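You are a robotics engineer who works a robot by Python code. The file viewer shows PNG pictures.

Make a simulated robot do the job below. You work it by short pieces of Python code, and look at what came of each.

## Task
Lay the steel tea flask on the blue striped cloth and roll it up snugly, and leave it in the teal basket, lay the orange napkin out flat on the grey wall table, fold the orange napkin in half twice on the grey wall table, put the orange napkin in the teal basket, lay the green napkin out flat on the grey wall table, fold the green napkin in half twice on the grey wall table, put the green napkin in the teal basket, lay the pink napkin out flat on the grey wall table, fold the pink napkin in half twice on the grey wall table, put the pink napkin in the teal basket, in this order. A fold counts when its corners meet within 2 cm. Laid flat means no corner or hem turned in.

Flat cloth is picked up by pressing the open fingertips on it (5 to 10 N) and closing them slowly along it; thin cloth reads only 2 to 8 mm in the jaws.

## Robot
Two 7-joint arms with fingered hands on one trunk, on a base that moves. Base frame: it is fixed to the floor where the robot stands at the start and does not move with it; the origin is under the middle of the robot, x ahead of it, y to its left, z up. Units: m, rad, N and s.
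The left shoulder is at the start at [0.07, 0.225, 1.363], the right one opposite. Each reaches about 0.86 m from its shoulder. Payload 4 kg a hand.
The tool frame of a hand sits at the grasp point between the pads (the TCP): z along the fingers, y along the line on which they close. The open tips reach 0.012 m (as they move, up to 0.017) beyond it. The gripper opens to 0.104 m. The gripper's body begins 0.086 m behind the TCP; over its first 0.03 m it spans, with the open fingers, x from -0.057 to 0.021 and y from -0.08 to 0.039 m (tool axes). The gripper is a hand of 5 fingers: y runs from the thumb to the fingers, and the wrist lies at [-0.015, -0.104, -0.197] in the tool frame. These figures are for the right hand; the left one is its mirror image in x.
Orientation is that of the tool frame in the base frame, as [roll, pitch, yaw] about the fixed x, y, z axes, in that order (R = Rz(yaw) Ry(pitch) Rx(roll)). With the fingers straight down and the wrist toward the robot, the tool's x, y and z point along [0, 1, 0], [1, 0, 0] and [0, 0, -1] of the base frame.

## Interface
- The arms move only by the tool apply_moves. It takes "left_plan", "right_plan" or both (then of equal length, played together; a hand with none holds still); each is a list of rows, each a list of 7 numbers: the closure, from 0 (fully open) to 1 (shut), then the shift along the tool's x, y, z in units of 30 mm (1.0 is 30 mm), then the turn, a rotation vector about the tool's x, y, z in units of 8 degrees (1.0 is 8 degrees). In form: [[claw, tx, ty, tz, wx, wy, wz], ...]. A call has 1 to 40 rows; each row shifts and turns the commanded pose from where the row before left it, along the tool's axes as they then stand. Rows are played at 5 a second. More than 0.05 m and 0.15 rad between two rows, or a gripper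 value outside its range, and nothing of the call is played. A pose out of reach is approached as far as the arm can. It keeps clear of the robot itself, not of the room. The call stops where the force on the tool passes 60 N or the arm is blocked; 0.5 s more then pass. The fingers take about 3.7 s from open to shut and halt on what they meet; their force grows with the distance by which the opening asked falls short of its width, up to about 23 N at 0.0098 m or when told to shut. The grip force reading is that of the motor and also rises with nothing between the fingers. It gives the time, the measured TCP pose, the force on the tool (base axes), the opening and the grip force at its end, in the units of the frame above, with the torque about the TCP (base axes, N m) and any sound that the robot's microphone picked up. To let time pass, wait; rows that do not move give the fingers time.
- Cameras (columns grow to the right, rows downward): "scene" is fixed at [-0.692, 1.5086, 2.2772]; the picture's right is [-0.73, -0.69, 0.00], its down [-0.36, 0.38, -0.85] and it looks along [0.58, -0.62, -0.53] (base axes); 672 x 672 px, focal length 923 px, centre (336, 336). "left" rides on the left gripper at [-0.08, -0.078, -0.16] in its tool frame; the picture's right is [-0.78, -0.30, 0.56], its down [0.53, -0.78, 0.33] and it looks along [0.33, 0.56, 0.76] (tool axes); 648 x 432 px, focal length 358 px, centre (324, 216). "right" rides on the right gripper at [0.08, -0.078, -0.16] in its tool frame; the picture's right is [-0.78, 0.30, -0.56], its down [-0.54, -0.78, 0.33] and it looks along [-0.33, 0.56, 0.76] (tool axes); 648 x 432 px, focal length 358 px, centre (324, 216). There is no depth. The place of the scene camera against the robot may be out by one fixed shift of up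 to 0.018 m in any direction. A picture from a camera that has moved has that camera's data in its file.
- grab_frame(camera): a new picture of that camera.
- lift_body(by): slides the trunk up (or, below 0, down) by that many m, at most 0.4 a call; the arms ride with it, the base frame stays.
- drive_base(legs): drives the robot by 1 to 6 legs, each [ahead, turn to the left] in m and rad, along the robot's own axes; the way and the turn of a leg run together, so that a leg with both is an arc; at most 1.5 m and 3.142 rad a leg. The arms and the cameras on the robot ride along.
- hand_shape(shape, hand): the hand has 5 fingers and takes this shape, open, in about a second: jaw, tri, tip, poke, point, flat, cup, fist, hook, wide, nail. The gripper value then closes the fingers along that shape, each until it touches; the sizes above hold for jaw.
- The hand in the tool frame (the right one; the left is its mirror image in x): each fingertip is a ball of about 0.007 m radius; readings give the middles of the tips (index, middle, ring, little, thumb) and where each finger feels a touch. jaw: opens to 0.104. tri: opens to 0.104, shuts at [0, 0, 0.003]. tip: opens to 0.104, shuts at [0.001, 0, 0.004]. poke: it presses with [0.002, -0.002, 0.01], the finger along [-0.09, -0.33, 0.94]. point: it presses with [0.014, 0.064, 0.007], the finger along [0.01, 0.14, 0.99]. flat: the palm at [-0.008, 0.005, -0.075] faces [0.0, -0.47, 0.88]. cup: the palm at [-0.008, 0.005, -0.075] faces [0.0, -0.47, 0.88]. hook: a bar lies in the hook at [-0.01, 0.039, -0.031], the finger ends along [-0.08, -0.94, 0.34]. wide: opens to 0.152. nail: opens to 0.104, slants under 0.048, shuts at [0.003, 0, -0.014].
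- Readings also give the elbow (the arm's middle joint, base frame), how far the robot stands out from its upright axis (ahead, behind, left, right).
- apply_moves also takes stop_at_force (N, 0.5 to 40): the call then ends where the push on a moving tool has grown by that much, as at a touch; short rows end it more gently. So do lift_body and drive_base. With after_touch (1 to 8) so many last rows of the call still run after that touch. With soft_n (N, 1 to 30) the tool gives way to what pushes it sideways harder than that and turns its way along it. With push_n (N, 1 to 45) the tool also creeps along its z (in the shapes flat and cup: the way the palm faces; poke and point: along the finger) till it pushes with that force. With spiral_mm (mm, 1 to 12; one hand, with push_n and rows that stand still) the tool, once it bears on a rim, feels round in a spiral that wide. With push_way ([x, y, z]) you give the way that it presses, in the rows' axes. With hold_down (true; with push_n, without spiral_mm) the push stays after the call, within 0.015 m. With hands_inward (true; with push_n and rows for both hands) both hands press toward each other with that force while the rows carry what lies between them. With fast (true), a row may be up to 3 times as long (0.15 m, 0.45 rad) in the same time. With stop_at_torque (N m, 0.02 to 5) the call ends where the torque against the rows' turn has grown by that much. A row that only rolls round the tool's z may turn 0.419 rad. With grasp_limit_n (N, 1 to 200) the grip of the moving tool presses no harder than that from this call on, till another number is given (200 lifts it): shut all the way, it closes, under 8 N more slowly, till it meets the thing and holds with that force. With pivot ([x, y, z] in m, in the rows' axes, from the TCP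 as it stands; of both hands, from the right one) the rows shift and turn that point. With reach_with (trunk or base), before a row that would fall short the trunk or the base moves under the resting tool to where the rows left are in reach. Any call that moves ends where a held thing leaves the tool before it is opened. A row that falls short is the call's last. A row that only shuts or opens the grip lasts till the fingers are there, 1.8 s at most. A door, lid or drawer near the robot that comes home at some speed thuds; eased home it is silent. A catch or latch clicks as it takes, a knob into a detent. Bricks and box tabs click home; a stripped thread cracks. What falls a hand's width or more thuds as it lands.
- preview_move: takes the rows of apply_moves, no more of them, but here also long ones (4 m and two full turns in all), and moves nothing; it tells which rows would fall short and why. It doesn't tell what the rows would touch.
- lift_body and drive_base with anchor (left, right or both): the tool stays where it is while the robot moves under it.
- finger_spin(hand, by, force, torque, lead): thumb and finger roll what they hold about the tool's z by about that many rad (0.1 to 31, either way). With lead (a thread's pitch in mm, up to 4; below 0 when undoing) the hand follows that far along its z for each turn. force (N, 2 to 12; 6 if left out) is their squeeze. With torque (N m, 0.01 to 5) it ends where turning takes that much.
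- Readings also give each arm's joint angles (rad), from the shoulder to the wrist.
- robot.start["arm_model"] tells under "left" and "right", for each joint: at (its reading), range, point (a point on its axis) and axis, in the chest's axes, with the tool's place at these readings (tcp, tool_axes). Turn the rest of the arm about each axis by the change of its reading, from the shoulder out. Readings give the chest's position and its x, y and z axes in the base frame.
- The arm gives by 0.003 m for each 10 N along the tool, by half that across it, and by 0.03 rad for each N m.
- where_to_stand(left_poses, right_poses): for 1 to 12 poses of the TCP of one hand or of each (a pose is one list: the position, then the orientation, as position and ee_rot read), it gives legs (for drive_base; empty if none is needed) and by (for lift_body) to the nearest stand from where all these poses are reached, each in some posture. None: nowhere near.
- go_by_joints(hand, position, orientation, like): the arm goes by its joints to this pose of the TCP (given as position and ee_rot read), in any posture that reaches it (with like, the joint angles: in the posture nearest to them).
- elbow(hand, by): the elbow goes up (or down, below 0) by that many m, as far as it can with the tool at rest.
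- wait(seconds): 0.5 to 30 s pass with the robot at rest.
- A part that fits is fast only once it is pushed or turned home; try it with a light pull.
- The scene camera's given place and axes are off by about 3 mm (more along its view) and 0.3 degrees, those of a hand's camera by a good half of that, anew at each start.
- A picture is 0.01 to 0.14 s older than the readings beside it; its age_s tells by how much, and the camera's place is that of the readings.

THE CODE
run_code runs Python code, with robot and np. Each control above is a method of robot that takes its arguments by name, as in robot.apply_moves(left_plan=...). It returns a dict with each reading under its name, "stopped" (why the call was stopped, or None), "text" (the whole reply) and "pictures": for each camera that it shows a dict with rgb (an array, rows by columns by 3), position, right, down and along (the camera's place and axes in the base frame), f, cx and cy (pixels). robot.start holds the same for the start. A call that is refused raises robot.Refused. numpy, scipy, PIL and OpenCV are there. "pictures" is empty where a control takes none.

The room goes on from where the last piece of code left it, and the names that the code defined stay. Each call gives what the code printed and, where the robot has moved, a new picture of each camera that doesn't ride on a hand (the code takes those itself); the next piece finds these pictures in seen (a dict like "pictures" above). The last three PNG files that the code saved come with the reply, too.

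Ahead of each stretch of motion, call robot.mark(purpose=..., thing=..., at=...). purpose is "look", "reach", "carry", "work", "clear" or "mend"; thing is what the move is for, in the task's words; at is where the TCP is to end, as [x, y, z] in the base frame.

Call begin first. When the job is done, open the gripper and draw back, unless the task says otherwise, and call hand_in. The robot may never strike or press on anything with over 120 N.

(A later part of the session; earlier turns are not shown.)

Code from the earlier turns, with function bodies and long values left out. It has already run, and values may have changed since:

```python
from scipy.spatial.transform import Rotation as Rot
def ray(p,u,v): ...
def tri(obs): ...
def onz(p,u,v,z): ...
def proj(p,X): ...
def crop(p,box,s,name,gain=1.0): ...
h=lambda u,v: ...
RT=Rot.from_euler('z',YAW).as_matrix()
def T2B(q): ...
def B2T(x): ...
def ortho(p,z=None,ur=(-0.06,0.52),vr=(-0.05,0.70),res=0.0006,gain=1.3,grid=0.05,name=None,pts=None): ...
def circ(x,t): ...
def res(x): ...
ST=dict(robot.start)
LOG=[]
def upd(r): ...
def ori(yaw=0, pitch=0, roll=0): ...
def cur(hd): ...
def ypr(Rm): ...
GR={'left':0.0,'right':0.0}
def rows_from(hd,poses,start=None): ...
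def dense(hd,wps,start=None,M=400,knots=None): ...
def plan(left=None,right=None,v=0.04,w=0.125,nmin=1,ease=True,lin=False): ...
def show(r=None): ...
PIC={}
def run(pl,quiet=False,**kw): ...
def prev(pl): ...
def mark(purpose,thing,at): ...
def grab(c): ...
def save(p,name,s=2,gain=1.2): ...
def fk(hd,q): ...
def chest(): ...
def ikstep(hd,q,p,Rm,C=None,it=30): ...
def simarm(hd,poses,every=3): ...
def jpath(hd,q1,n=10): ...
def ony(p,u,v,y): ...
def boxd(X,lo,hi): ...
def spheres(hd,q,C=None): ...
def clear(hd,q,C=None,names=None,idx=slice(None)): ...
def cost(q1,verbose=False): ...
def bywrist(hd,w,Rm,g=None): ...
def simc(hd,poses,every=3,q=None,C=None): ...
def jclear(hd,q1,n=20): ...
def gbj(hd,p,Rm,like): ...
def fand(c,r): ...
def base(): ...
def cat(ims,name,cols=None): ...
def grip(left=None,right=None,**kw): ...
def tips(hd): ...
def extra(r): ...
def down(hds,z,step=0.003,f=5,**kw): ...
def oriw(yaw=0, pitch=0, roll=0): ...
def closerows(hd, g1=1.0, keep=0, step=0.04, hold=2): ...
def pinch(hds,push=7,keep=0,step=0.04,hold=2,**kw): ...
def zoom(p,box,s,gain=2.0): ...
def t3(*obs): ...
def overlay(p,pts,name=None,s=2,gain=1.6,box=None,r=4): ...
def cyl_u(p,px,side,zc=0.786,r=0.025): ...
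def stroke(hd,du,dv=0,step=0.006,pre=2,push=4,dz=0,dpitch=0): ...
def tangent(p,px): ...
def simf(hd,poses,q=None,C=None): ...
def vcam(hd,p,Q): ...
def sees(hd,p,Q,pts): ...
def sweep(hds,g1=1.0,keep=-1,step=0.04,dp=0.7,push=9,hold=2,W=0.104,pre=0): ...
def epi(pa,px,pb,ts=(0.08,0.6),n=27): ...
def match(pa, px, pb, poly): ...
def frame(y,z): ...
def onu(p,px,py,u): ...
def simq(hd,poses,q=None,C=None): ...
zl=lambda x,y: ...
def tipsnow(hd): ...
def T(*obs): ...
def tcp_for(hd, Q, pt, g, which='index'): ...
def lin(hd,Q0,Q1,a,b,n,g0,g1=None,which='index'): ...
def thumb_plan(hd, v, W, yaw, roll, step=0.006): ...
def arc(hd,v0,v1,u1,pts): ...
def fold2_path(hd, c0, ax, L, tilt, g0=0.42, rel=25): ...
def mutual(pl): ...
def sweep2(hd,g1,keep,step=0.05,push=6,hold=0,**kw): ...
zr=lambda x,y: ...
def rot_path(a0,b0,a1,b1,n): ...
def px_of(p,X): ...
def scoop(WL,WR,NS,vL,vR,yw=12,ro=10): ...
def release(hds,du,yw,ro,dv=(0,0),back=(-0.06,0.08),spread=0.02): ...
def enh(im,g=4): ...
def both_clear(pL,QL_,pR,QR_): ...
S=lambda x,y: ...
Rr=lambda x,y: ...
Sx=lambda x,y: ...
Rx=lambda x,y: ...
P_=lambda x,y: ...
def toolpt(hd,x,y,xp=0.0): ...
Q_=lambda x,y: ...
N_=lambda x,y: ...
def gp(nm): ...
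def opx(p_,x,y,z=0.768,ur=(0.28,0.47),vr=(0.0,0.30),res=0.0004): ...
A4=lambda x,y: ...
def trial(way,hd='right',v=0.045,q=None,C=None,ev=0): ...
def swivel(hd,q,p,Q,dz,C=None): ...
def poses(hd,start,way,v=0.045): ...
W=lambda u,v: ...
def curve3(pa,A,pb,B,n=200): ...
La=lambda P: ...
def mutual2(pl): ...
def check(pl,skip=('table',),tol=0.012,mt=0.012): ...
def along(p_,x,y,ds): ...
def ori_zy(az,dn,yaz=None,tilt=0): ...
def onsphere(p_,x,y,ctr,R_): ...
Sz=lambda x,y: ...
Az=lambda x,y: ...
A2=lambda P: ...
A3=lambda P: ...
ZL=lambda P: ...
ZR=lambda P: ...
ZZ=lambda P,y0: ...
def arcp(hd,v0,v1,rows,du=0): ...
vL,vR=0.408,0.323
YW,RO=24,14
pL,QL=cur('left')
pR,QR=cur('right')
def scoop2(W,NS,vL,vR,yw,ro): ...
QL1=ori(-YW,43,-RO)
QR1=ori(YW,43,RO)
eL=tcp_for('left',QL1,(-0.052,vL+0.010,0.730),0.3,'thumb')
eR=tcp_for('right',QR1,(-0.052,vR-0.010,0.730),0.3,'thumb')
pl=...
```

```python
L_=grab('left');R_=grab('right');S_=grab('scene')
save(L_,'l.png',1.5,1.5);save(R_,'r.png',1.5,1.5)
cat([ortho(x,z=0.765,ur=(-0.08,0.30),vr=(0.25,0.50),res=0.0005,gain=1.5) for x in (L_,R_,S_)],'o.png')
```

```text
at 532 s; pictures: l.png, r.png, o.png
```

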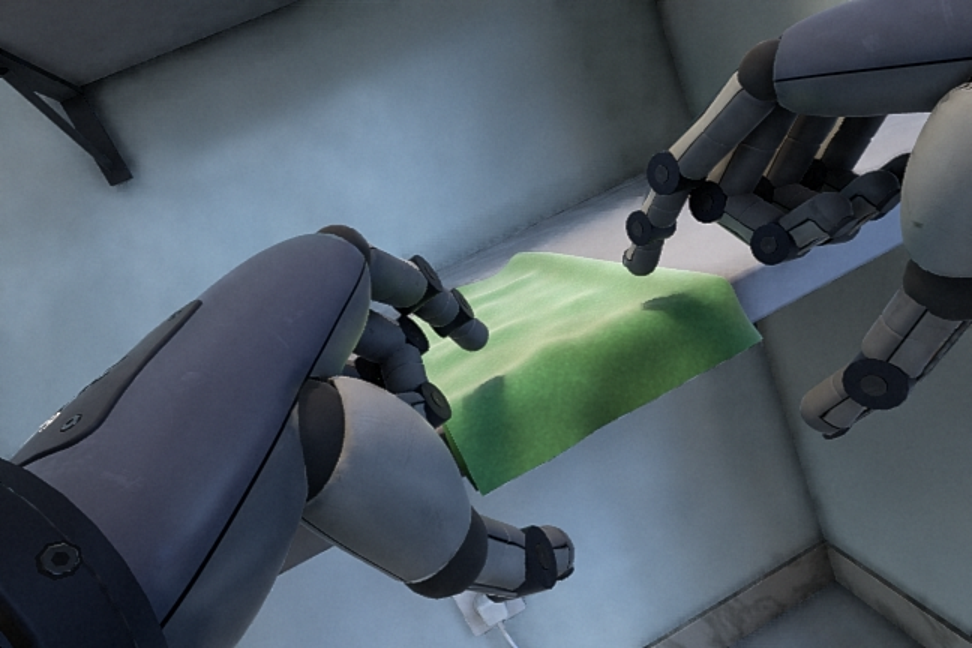

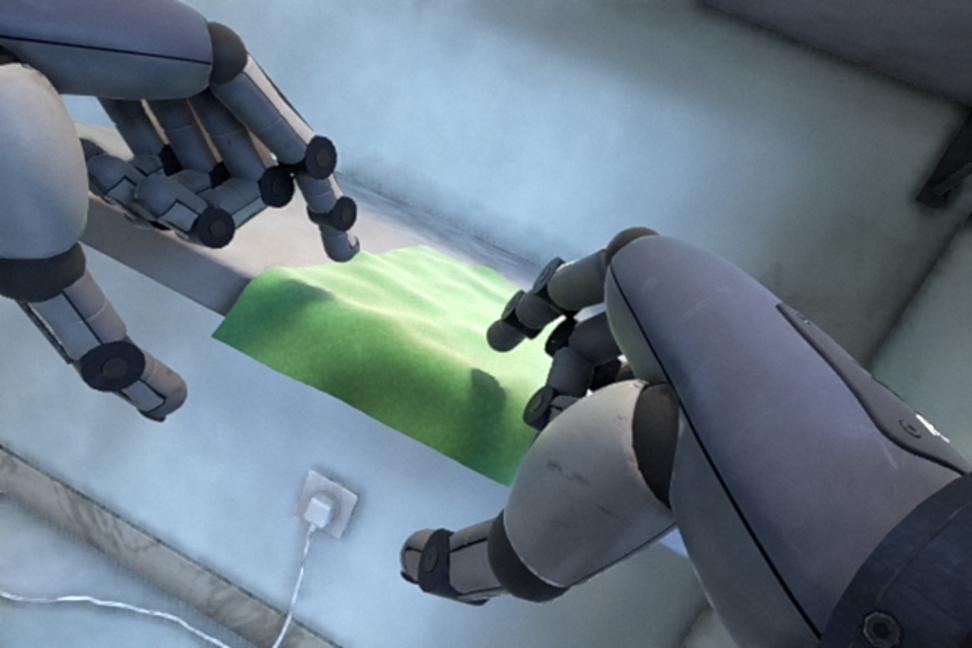

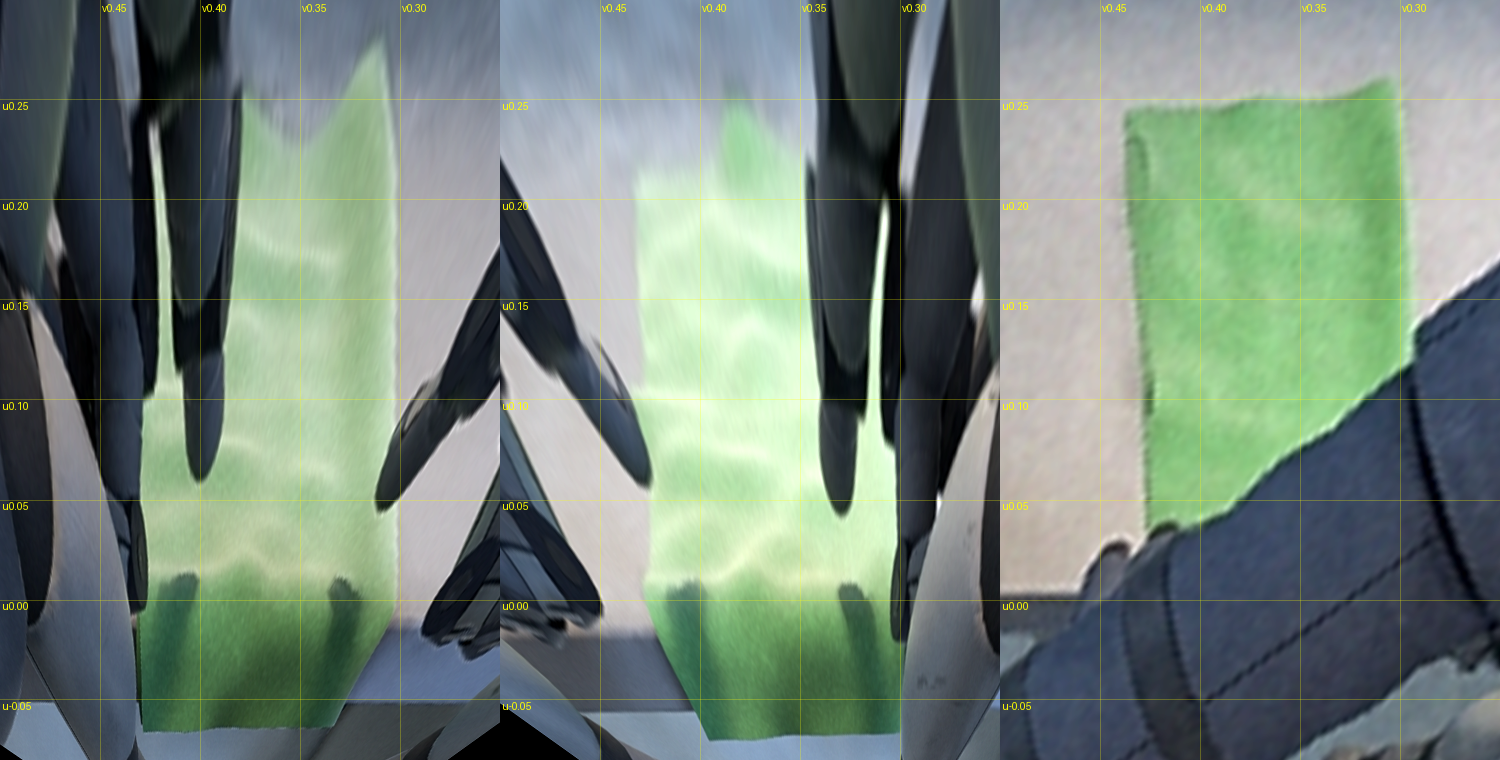

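```python
print(T((L_,483/1.5,495/1.5),(R_,213/1.5,336/1.5)))
A_=np.array([(483,495),(550,460),(620,417),(700,375),(762,340)])/1.5
B_=np.array([(213,336),(270,367),(340,399),(420,440),(508,486)])/1.5
try: print(curve3(L_,A_,R_,B_))
except Exception as e: print(e)
for z in (0.735,0.74,0.745): print(z,B2T(onz(L_,762/1.5,340/1.5,z)))
cat([zoom(L_,(270,250,370,350),6,2.2),zoom(R_,(120,160,220,260),6,2.2),zoom(L_,(440,160,540,260),6,2.2)],'z.png')
```

```text
(array([-0.0182,  0.4297,  0.7366]), array([0.0008, 0.0008]))
[[ 0.0657  0.4319  0.6886  0.    ]
 [ 0.0063  0.3983  0.7227  0.    ]
 [ 0.0312  0.3549  0.7106  0.    ]
 [-0.0119  0.3303  0.7349  0.    ]
 [-0.0162  0.3026  0.7378  0.0002]]
0.735 [-0.0109  0.2991  0.735 ]
0.74 [-0.0196  0.3049  0.74  ]
0.745 [-0.0283  0.3107  0.745 ]
at 532 s; pictures: z.png
```

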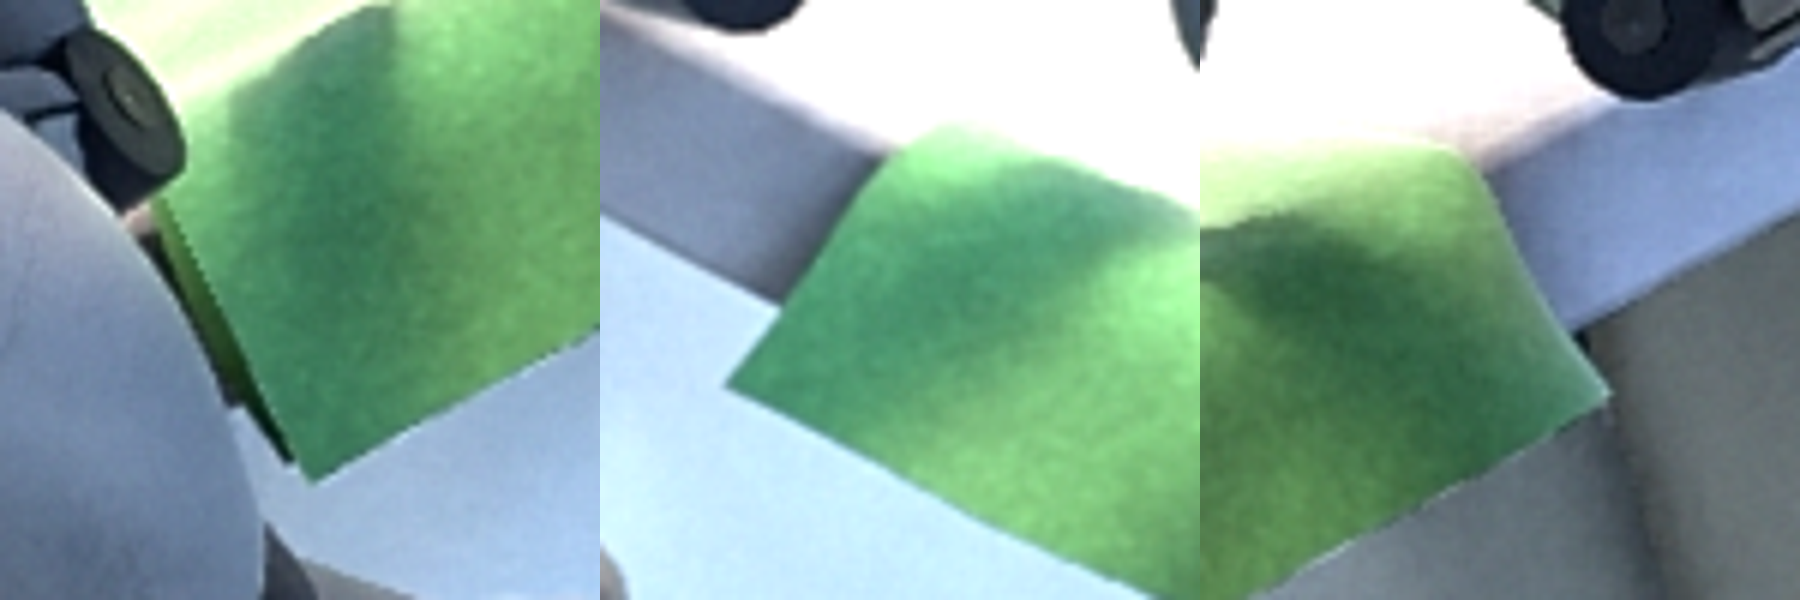

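```python
W2=[(-0.036,0.7215,.3,46,0.008),(0.004,0.7215,.30,52,0.004),(0.002,0.7275,.35,54,0.003),(-0.006,0.731,.43,55,0.002),(-0.0115,0.739,.53,55,0.002),(-0.0145,0.748,.62,55,0.001),(-0.0125,0.757,.70,55,0.001),(-0.006,0.7655,.77,54,0.001)]
N2=[2,4,2,3,3,2,2,2]
pl=scoop2(W2,N2,vL,vR,YW,RO)
if check(pl) and prev(pl):
    mark('reach','near end of the green napkin',(0.003,0.366,0.78))
    r=run(pl,stop_at_force=15) if False else run(pl)
    for hd in ('left','right'): print(hd,tips(hd)[[0,4]])
    L_=grab('left');R_=grab('right')
    save(L_,'l.png',1.5,1.5);save(R_,'r.png',1.5,1.5)
```

```text
left 20 err 0.0002 elb [-0.346  0.727  0.98 ] {'table': 0.01} q [-0.05  0.59 -1.03  1.58 -2.   -0.74  2.68] |q6|max 0.79
right 20 err 0.0001 elb [-0.451  0.131  0.957] {'table': 0.01} q [-0.44 -0.07 -0.24  1.55 -0.47  0.47  0.51] |q6|max 0.55
between arms 0.051
OK
20 rows: ['every row is in reach']
left p [0.0037 0.4104 0.7826] ypr [-23.8  54.  -14. ] w 0.0241 gf 0.1 F [ 2.7  0.1 -2.5] elb [-0.345  0.728  0.981] q [-0.07, 0.595, -1.021, 1.588, -2.016, -0.742, 2.674]
right p [0.0039 0.3213 0.7835] ypr [23.9 54.1 14. ] w 0.0276 gf 3.1 F [ 0.8 -0.  -0.3] elb [-0.445  0.114  0.957] q [-0.443, -0.012, -0.298, 1.56, -0.284, 0.45, 0.365]
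stopped None clock 536.7 chest [-0.3962  0.3305  1.2633]
 err left [0.0004 0.0008 0.0002] 0.2
 err right [ 0.0006 -0.0002  0.0011] 0.1
left [[ 0.0169  0.4069  0.7941]
 [-0.0059  0.4104  0.7674]]
right [[ 0.0173  0.3237  0.7964]
 [-0.0065  0.3208  0.7673]]
at 538 s; pictures: scene, l.png, r.png
```

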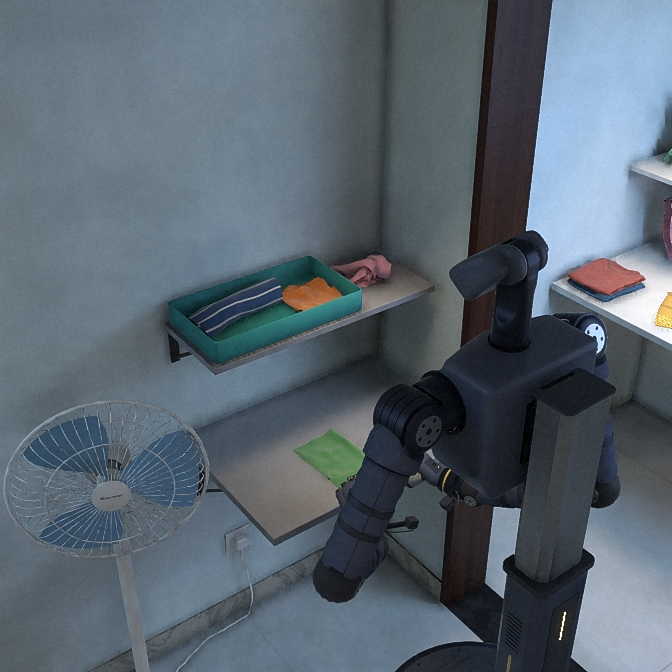

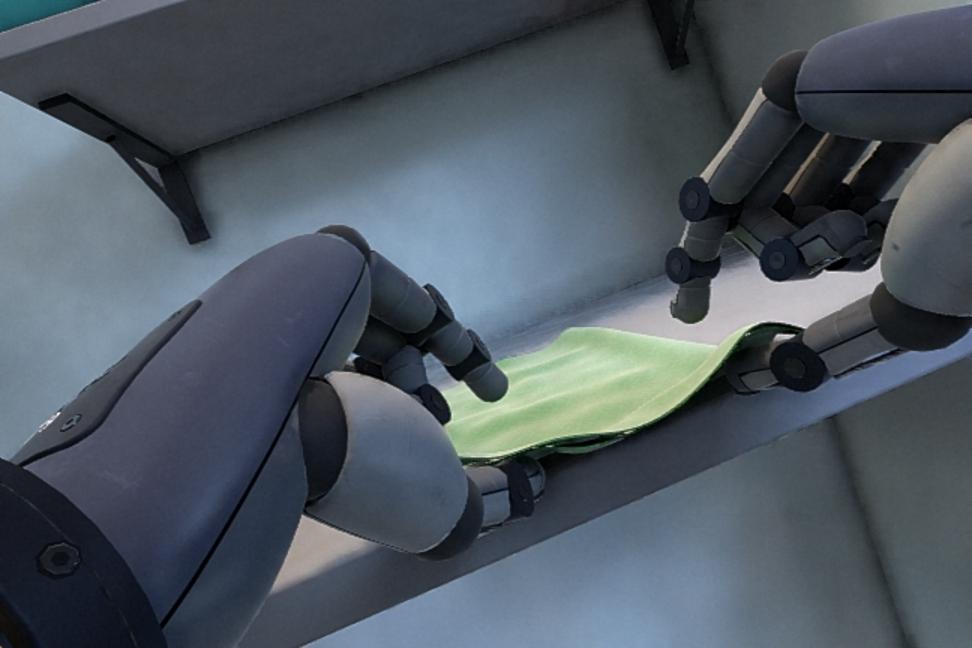

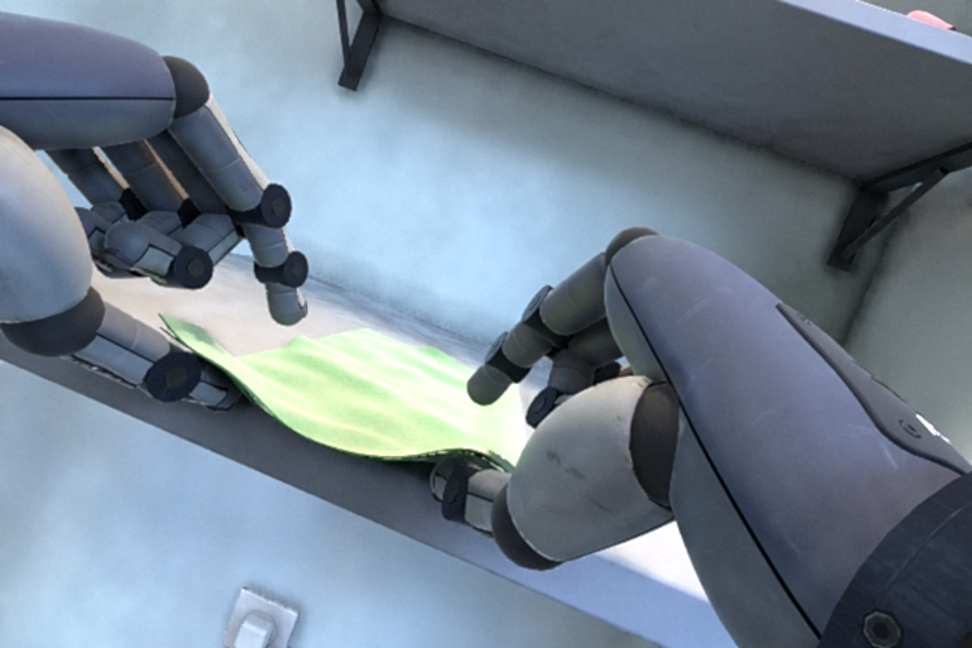

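```python
pl=scoop2([(-0.0045,0.768,1.0,52,0.001),(-0.0045,0.768,1.0,52,0.001)],[5,2],vL,vR,YW,RO)
if check(pl):
    mark('reach','near end of the green napkin',(-0.002,0.366,0.776))
    r=run(pl)
    for hd in ('left','right'): print(hd,tips(hd)[[0,4]],ST.get(hd+'_touch'))
    L_=grab('left');R_=grab('right')
    save(L_,'l.png',1.5,1.5);save(R_,'r.png',1.5,1.5)
    print(r['text'][-900:])
```

```text
left 7 err 0.0001 elb [-0.351  0.728  0.98 ] {'table': 0.023} q [-0.07  0.6  -1.02  1.59 -1.99 -0.7   2.66] |q6|max 0.72
right 7 err 0.0001 elb [-0.449  0.109  0.955] {'table': 0.023} q [-0.44  0.   -0.31  1.56 -0.29  0.41  0.38] |q6|max 0.43
between arms 0.054
OK
left p [-0.0016  0.4097  0.7757] ypr [-23.8  52.1 -14.1] w 0.0 gf 2.0 F [ 2.3  0.1 -0.8] elb [-0.348  0.728  0.981] q [-0.079, 0.597, -1.018, 1.595, -1.995, -0.714, 2.653]
right p [-0.0023  0.3205  0.7755] ypr [23.8 51.9 14. ] w 0.0 gf 7.6 F [ 0.9 -1.1  1.4] elb [-0.448  0.11   0.958] q [-0.452, 0.0, -0.307, 1.567, -0.286, 0.419, 0.372]
stopped None clock 539.5 chest [-0.3961  0.3304  1.2633]
 err left [ 0.0008 -0.0005  0.0002] 0.2
 err right [ 0.0001 -0.0004 -0.    ] 0.2
left [[ 0.0049  0.4055  0.7782]
 [-0.0048  0.4088  0.7662]] [[0.0051, 0.0346, 0.0115], None, None, None, None]
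right [[ 0.0045  0.3239  0.7774]
 [-0.0042  0.3223  0.7688]] [[0.0034, 0.0341, 0.011], None, None, None, None]
621, 0.981]
right_position: [0.4086, 0.1556, 0.7755]
right_ee_rot: [2.235, -0.244, 1.797]
right_ft_force: [0.7, -1.3, 1.4]
right_mean force: [0.79, -1.17, 1.62]
right_ft_torque: [-0.05, 0.5, 0.22]
right_width: 0.0
right_finger_force: 7.6
right_shape: tip
right_fingertips: [[0.0008, 0.0061, 0.0049], [-0.0088, -0.0047, -0.0466], [-0.025, -0.007, -0.0553], [-0.0372, -0.0077, -0.0619], [0.0007, -0.0062, 0.0035]]
right_joint angles: [-0.452, 0.0, -0.307, 1.567, -0.286, 0.419, 0.372]
right_elbow: [-0.069, 0.033, 0.958]
left joints allow a turn about the tool's z of: [4.538, -2.443]
right joints allow a turn about the tool's z of: [0.175, -1.92]
trunk travel left (down, up): [-0.759, 0.181]
robot x, y, heading: [0.0228, 0.2386, -0.164]
stands out: [0.42, 0.27, 0.48, 0.31]
chest position: [0.0237, 0.2396, 1.2633]
chest axes: [[0.9863, -0.1649, -0.0001], [0.1649, 0.9863, 0.0], [0.0001, 0.0, 1.0]]
at 540 s; pictures: scene, l.png, r.png
```

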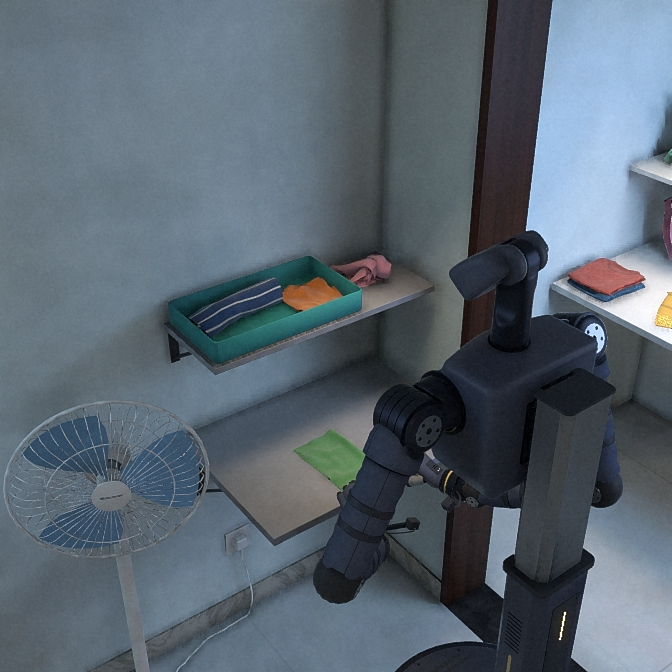

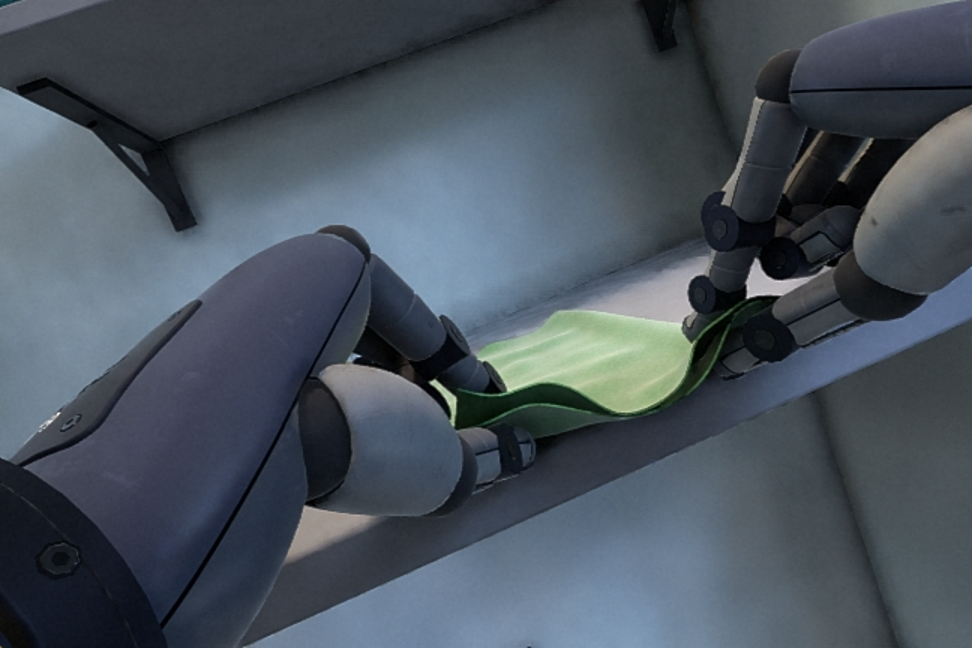

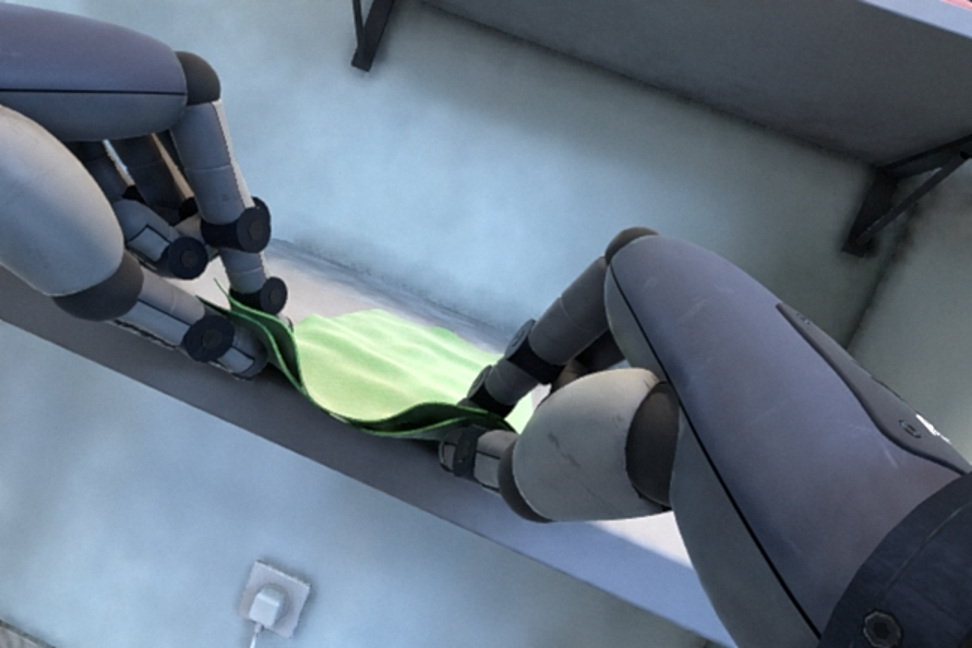

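```python
r=upd(robot.wait(seconds=0.6));show()
for hd in ('left','right'): print(hd,tips(hd)[[0,4]],np.linalg.norm(tips(hd)[0]-tips(hd)[4]))
# far hem from the scene camera with the known offset
S_=grab('scene')
cat([zoom(S_,(285,420,375,510),9,1.6)],'z.png')
```

```text
left p [-0.0016  0.4097  0.7757] ypr [-23.8  52.1 -14.1] w 0.0 gf 8.2 F [ 2.1  0.2 -1.3] elb [-0.348  0.728  0.981] q [-0.079, 0.597, -1.019, 1.595, -1.995, -0.714, 2.653]
right p [-0.0022  0.3205  0.7756] ypr [23.8 51.9 14. ] w 0.0 gf 8.0 F [ 1.2 -1.   1.5] elb [-0.448  0.11   0.958] q [-0.452, 0.0, -0.307, 1.567, -0.286, 0.419, 0.372]
stopped None clock 541.0 chest [-0.3961  0.3305  1.2633]
left [[ 0.004   0.4063  0.7784]
 [-0.0035  0.4084  0.7669]] 0.013945967159003342
right [[ 0.0047  0.3243  0.7769]
 [-0.0049  0.3219  0.7674]] 0.013731715115017513
at 541 s; pictures: scene, z.png
```

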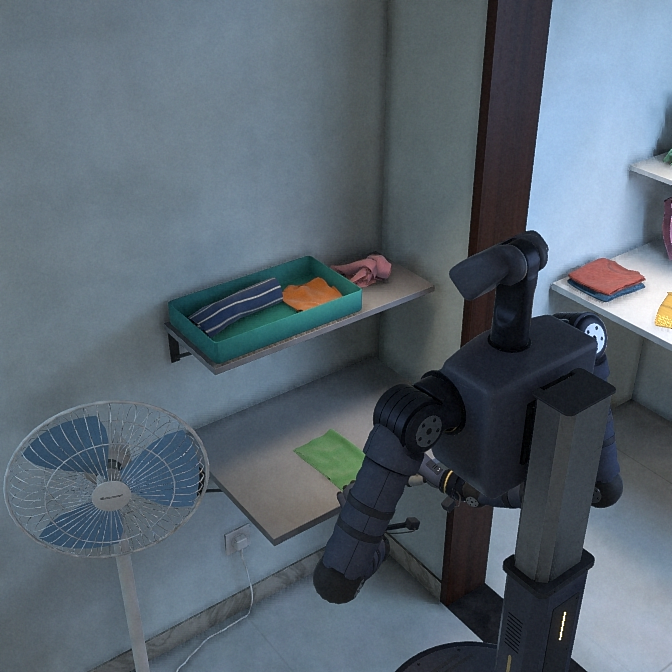

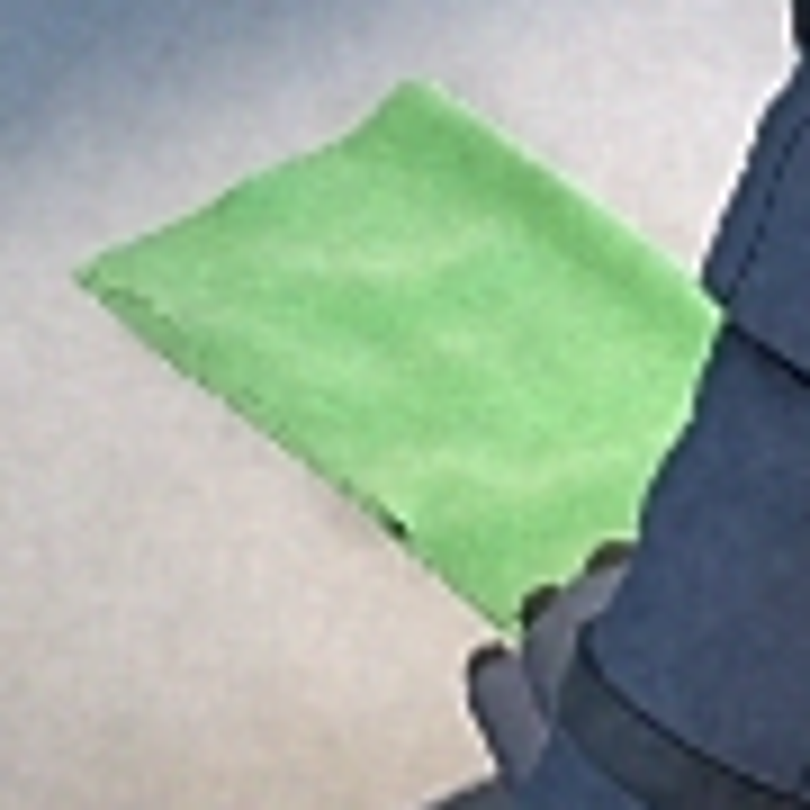

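```python
ARC2=[(0.016,0.808,45,23,15),(0.055,0.845,30,21,17),(0.108,0.858,13,19,19),(0.16,0.836,-1,17,21),(0.195,0.803,-7,15,22)]
pl=plan(left=arcp('left',0.410,0.418,ARC2),right=arcp('right',0.3205,0.3285,ARC2),v=0.022)
if check(pl) and prev(pl):
    mark('work','green napkin, second fold',(0.195,0.373,0.803))
    r=run(pl)
    for hd in ('left','right'): print(hd,tips(hd)[[0,4]])
    L_=grab('left');R_=grab('right')
    save(L_,'l.png',1.5,1.5);save(R_,'r.png',1.5,1.5)
```

```text
left 13 err 0.0001 elb [-0.08   0.703  1.119] {'table': 0.018} q [ 1.07  0.5  -1.6   1.19  1.37 -0.53  0.5 ] |q6|max 0.63
right 13 err 0.0 elb [-0.131  0.07   1.   ] {'table': 0.018} q [ 0.59  0.16 -0.64  1.18  0.67 -0.99  0.31] |q6|max 1.03
between arms 0.029
OK
13 rows: ['every row is in reach']
left p [0.1949 0.4173 0.8019] ypr [-15.2  -7.2 -21.8] w 0.0 gf 9.0 F [-0.2 -0.9  0.3] elb [-0.073  0.707  1.123] q [1.082, 0.508, -1.634, 1.215, 1.347, -0.52, 0.534]
right p [0.1941 0.3296 0.8035] ypr [15.4 -6.9 21.8] w 0.0 gf 7.0 F [-0.  -1.4  0.5] elb [-0.128  0.067  0.998] q [0.574, 0.175, -0.651, 1.218, 0.665, -1.0, 0.326]
stopped None clock 544.2 chest [-0.3961  0.3305  1.2636]
 err left [-0.0001 -0.0007 -0.0011] 0.4
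 err right [-0.0009  0.0011  0.0005] 0.4
left [[0.1996 0.4125 0.7972]
 [0.1874 0.4173 0.7991]]
right [[0.1981 0.334  0.7981]
 [0.1868 0.3294 0.8002]]
at 546 s; pictures: scene, l.png, r.png
```

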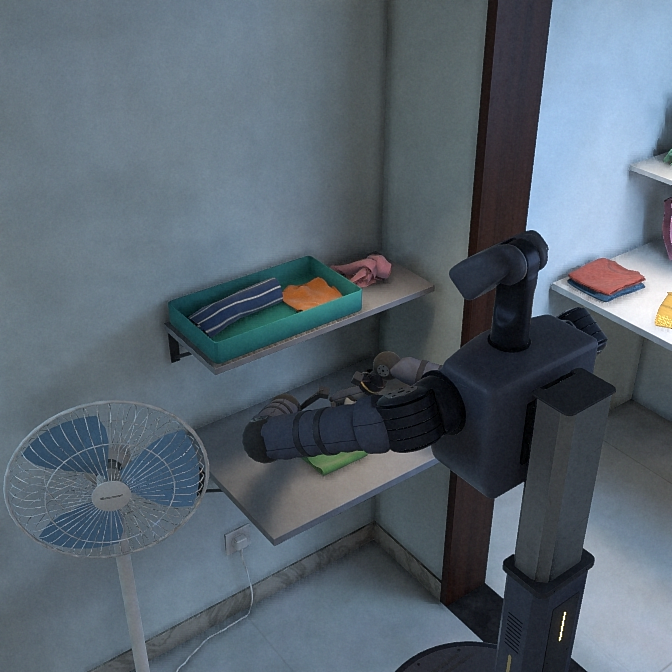

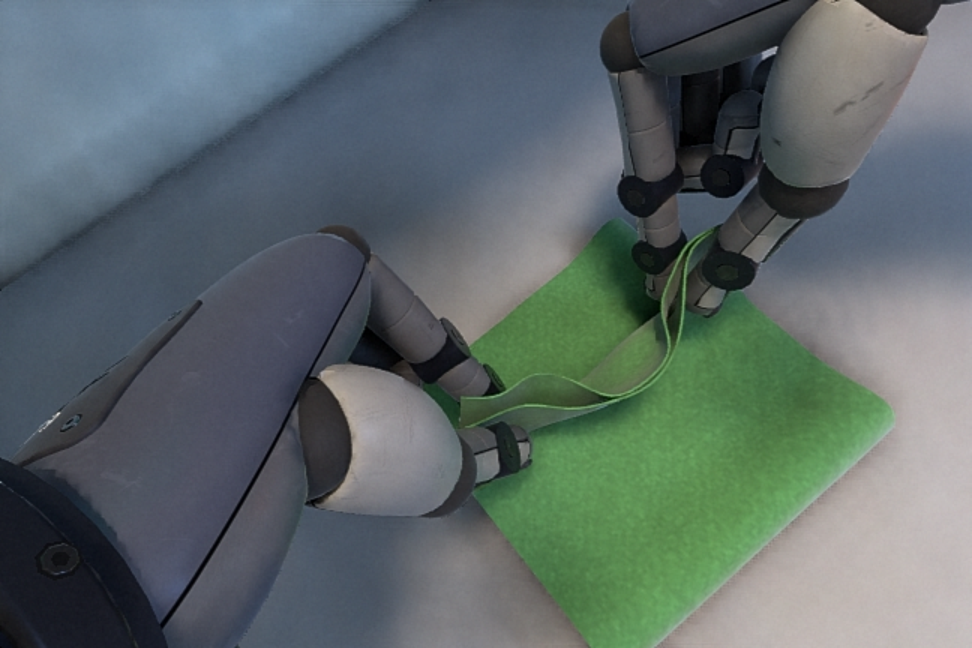

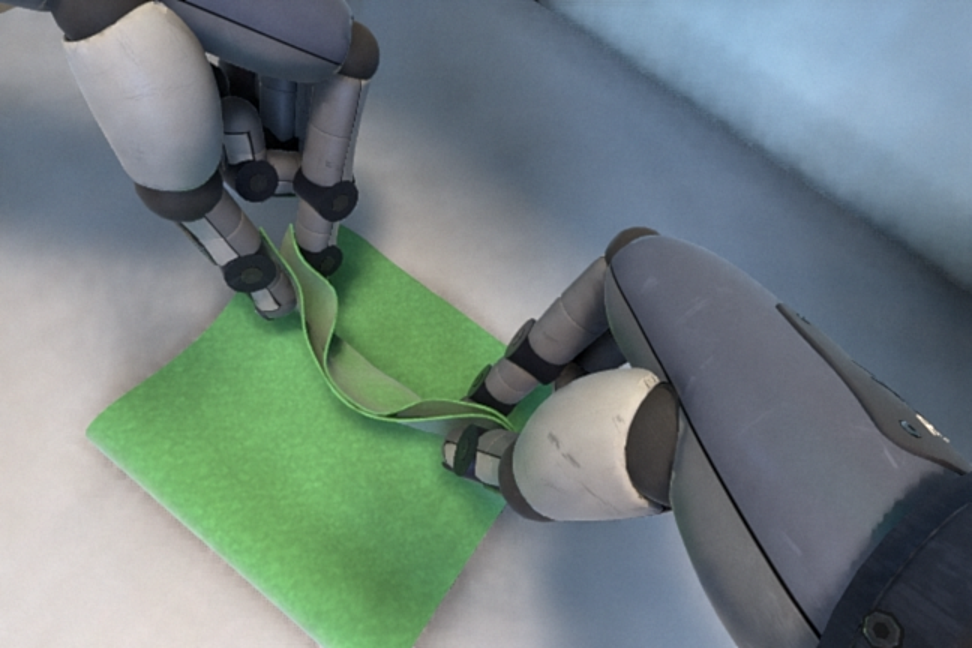

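```python
f=lambda x,y:(x/1.5,y/1.5)
print('held left inner',T((L_,*f(461,398)),(R_,*f(291,225))))
print('held left outer',T((L_,*f(459,430)),(R_,*f(260,228))))
print('hem mid',T((L_,*f(600,405)),(R_,*f(345,405))))
for z in (0.763,0.768,0.775): print(z,'far right',B2T(onz(L_,*f(614,218),z)).round(4),'far left',B2T(onz(R_,*f(340,224),z)).round(4),'fold right',B2T(onz(L_,*f(895,420),z)).round(4),'fold left',B2T(onz(R_,*f(87,433),z)).round(4))
cat([ortho(x,z=0.766,ur=(0.05,0.30),vr=(0.27,0.48),res=0.0003,gain=1.7,grid=0.02) for x in (L_,R_)],'o.png')
```

```text
held left inner (array([0.2019, 0.4222, 0.8234]), array([0.0009, 0.0009]))
held left outer (array([0.1941, 0.4289, 0.8227]), array([0.0008, 0.0008]))
hem mid (array([0.1811, 0.378 , 0.763 ]), array([0.0042, 0.0042]))
0.763 far right [0.2515 0.3098 0.763 ] far left [0.2418 0.4416 0.763 ] fold right [0.1107 0.2983 0.763 ] fold left [0.1082 0.442  0.763 ]
0.768 far right [0.2489 0.3122 0.768 ] far left [0.2394 0.439  0.768 ] fold right [0.1113 0.301  0.768 ] fold left [0.1087 0.4394 0.768 ]
0.775 far right [0.2454 0.3157 0.775 ] far left [0.236  0.4354 0.775 ] fold right [0.1121 0.3048 0.775 ] fold left [0.1095 0.4358 0.775 ]
at 546 s; pictures: o.png
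```

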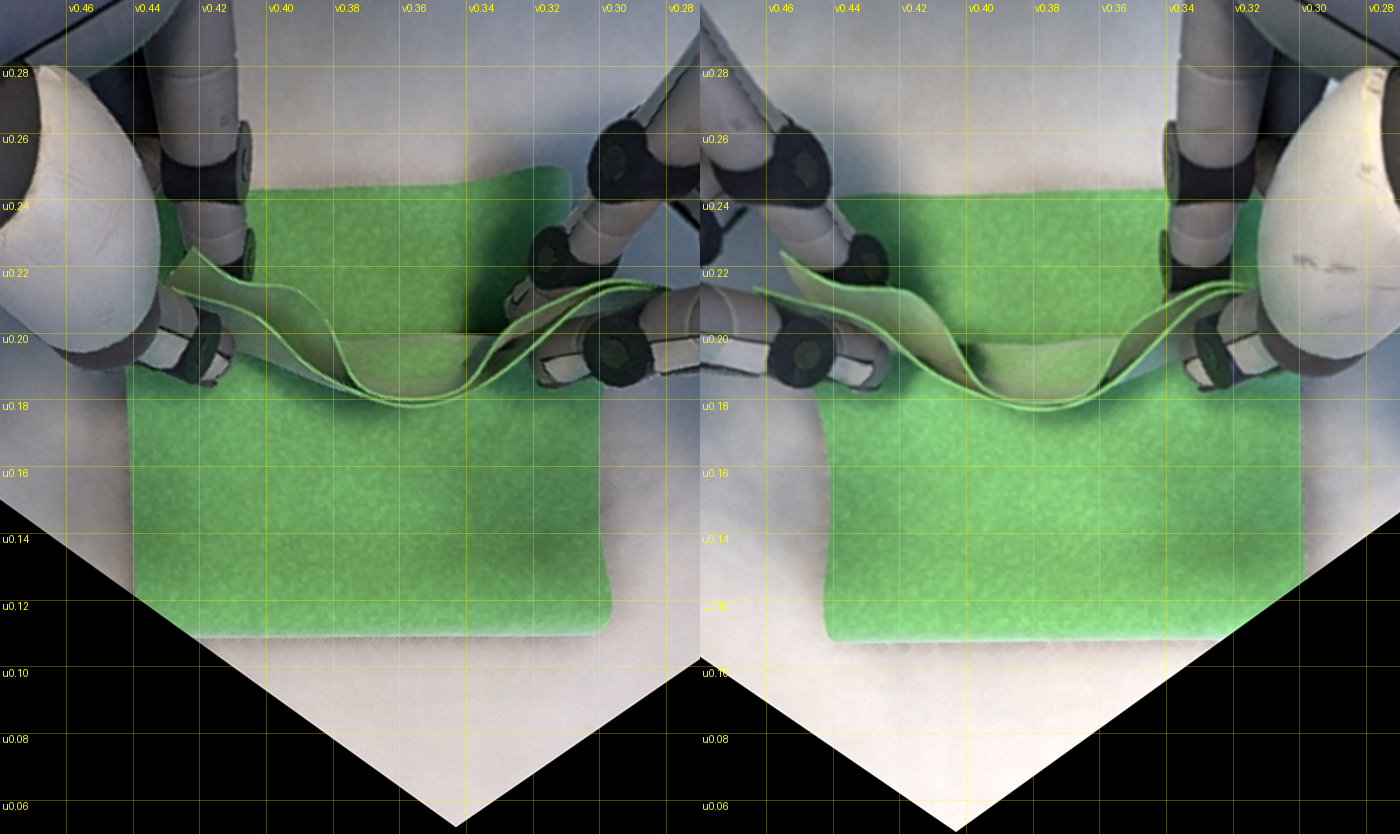

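```python
def release2(tl,tr,pi=-13,yw=11,ro=24,back=(-0.05,0.075),spread=0.03,gop=0.55):
    pl={}
    for hd,s,a in (('left',1,tl),('right',-1,tr)):
        p,Qc=cur(hd);t=tips(hd)[4];Q1=ori(-yw*s,pi,-ro*s);Q2=ori(-(yw+3)*s,0,-(ro-4)*s)
        a=np.array(a,float);b=a+[0.001,0,0.001];c=a+[0.002,0.004*s,0.018]
        pl[hd]=lin(hd,Qc,Q1,t,a,3,1,1,'thumb')+lin(hd,Q1,Q1,a,b,4,0.88,0.62,'thumb')+lin(hd,Q1,Q1,b,c,2,0.62,gop,'thumb')+lin(hd,Q1,Q2,c,a+[back[0],spread*s,back[1]],4,gop,0.5,'thumb')
    return pl
pl=release2((0.206,0.4195,0.787),(0.2085,0.3295,0.788))
ok=check(pl)
for a,b in zip(pl['left'],pl['right']):
    y=0.052*(1-a[2])+0.007
    print(a[0].round(3),round(a[2],2),'idxL',(a[0]+a[1]@[0,y,0.0036]).round(3),'idxR',(b[0]+b[1]@[0,y,0.0036]).round(3))
prev(pl)
```

```text
left 13 err 0.0002 elb [-0.094  0.754  1.162] {'shelf': 0.043, 'table': -0.002, 'fan': 0.046} q [ 1.19  0.68 -1.69  1.5   1.02 -0.51  0.93] |q6|max 0.68
right 13 err 0.0001 elb [-0.147  0.033  0.997] {'shelf': 0.041, 'table': -0.001} q [ 0.54  0.27 -0.63  1.49  0.57 -1.07  0.48] |q6|max 1.07
between arms 0.021
OK
[0.201 0.417 0.797] 1.0 idxL [0.207 0.414 0.793] idxR [0.207 0.334 0.794]
[0.207 0.418 0.793] 1.0 idxL [0.213 0.415 0.789] idxR [0.214 0.333 0.79 ]
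[0.214 0.419 0.789] 1.0 idxL [0.219 0.416 0.784] idxR [0.222 0.333 0.785]
[0.223 0.416 0.787] 0.81 idxL [0.237 0.41  0.78 ] idxR [0.24  0.339 0.781]
[0.226 0.415 0.787] 0.75 idxL [0.244 0.408 0.779] idxR [0.247 0.341 0.78 ]
[0.23  0.414 0.786] 0.69 idxL [0.251 0.407 0.778] idxR [0.253 0.342 0.779]
[0.233 0.413 0.786] 0.62 idxL [0.257 0.405 0.777] idxR [0.26  0.344 0.778]
[0.235 0.415 0.794] 0.58 idxL [0.261 0.406 0.785] idxR [0.264 0.343 0.786]
[0.238 0.416 0.802] 0.55 idxL [0.265 0.407 0.793] idxR [0.268 0.342 0.794]
[0.225 0.423 0.818] 0.54 idxL [0.254 0.413 0.81 ] idxR [0.257 0.336 0.811]
[0.213 0.43  0.834] 0.53 idxL [0.243 0.42  0.827] idxR [0.245 0.329 0.828]
[0.201 0.436 0.849] 0.51 idxL [0.232 0.427 0.844] idxR [0.234 0.322 0.845]
[0.188 0.443 0.865] 0.5 idxL [0.22  0.434 0.862] idxR [0.223 0.315 0.863]
13 rows: ['every row is in reach']
at 547 s; pictures: scene
```

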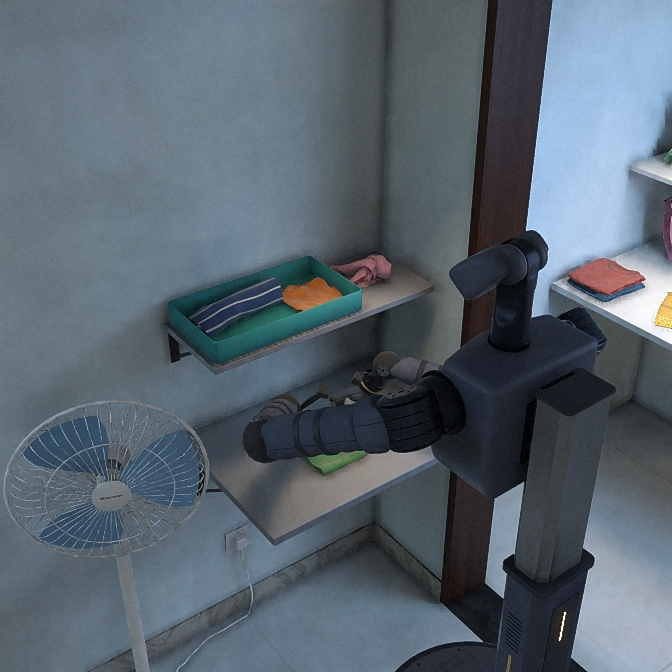

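```python
def release2(tl,tr,pi=-13,yw=11,ro=24,back=(-0.05,0.075),spread=0.03,gop=0.55):
    pl={}
    for hd,s,a in (('left',1,tl),('right',-1,tr)):
        p,Qc=cur(hd);t=tips(hd)[4];Q1=ori(-yw*s,pi,-ro*s);Q2=ori(-(yw+3)*s,0,-(ro-4)*s)
        a=np.array(a,float);b=a+[0.001,0,0.001];c=a+[0.004,0.004*s,0.018]
        x=lin(hd,Qc,Q1,t,a,3,1,1,'thumb');x.append((x[-1][0],Q1,0.88));a0=x[-1][0]+Q1@[0,-0.0132,0.0036]
        pl[hd]=x+lin(hd,Q1,Q1,a0,b,4,0.88,0.64,'thumb')+lin(hd,Q1,Q1,b,c,2,0.64,gop,'thumb')+lin(hd,Q1,Q2,c,a+[back[0],spread*s,back[1]],4,gop,0.5,'thumb')
    return pl
pl=release2((0.205,0.4195,0.787),(0.2075,0.3295,0.788))
if check(pl):
    mark('work','green napkin, second fold',(0.213,0.374,0.789))
    r=run({h:x[:4] for h,x in pl.items()},quiet=True)
    mark('clear','green napkin',(0.188,0.379,0.865))
    r=run({h:x[4:] for h,x in pl.items()})
    L_=grab('left');R_=grab('right')
    save(L_,'l.png',1.5,1.5);save(R_,'r.png',1.5,1.5)
    cat([ortho(x,z=0.768,ur=(0.05,0.30),vr=(0.27,0.48),res=0.0003,gain=1.7,grid=0.02) for x in (L_,R_)],'o.png')
```

```text
left 14 err 0.0002 elb [-0.095  0.754  1.162] {'shelf': 0.043, 'table': -0.001, 'fan': 0.046} q [ 1.19  0.68 -1.69  1.5   1.01 -0.51  0.93] |q6|max 0.68
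right 14 err 0.0002 elb [-0.147  0.032  0.996] {'shelf': 0.041, 'table': 0.0} q [ 0.54  0.28 -0.63  1.5   0.57 -1.07  0.49] |q6|max 1.07
between arms 0.021
OK
left p [0.1868 0.4426 0.8664] ypr [-13.8   0.1 -20.1] w 0.0517 gf 0.0 F [ 0.4  0.1 -2.4] elb [-0.094  0.759  1.154] q [1.148, 0.698, -1.63, 1.541, 0.965, -0.543, 0.949]
right p [0.189  0.3063 0.8667] ypr [14.1 -0.1 20.1] w 0.0515 gf 0.0 F [ 1.8  1.1 -0.2] elb [-0.147  0.032  0.992] q [0.515, 0.274, -0.614, 1.529, 0.557, -1.084, 0.48]
stopped None clock 551.4 chest [-0.3964  0.3305  1.2635]
 err left [-0.0005 -0.0001  0.001 ] 0.3
 err right [-0.0008  0.0001  0.0003] 0.2
at 551 s; pictures: scene, l.png, r.png, o.png
```

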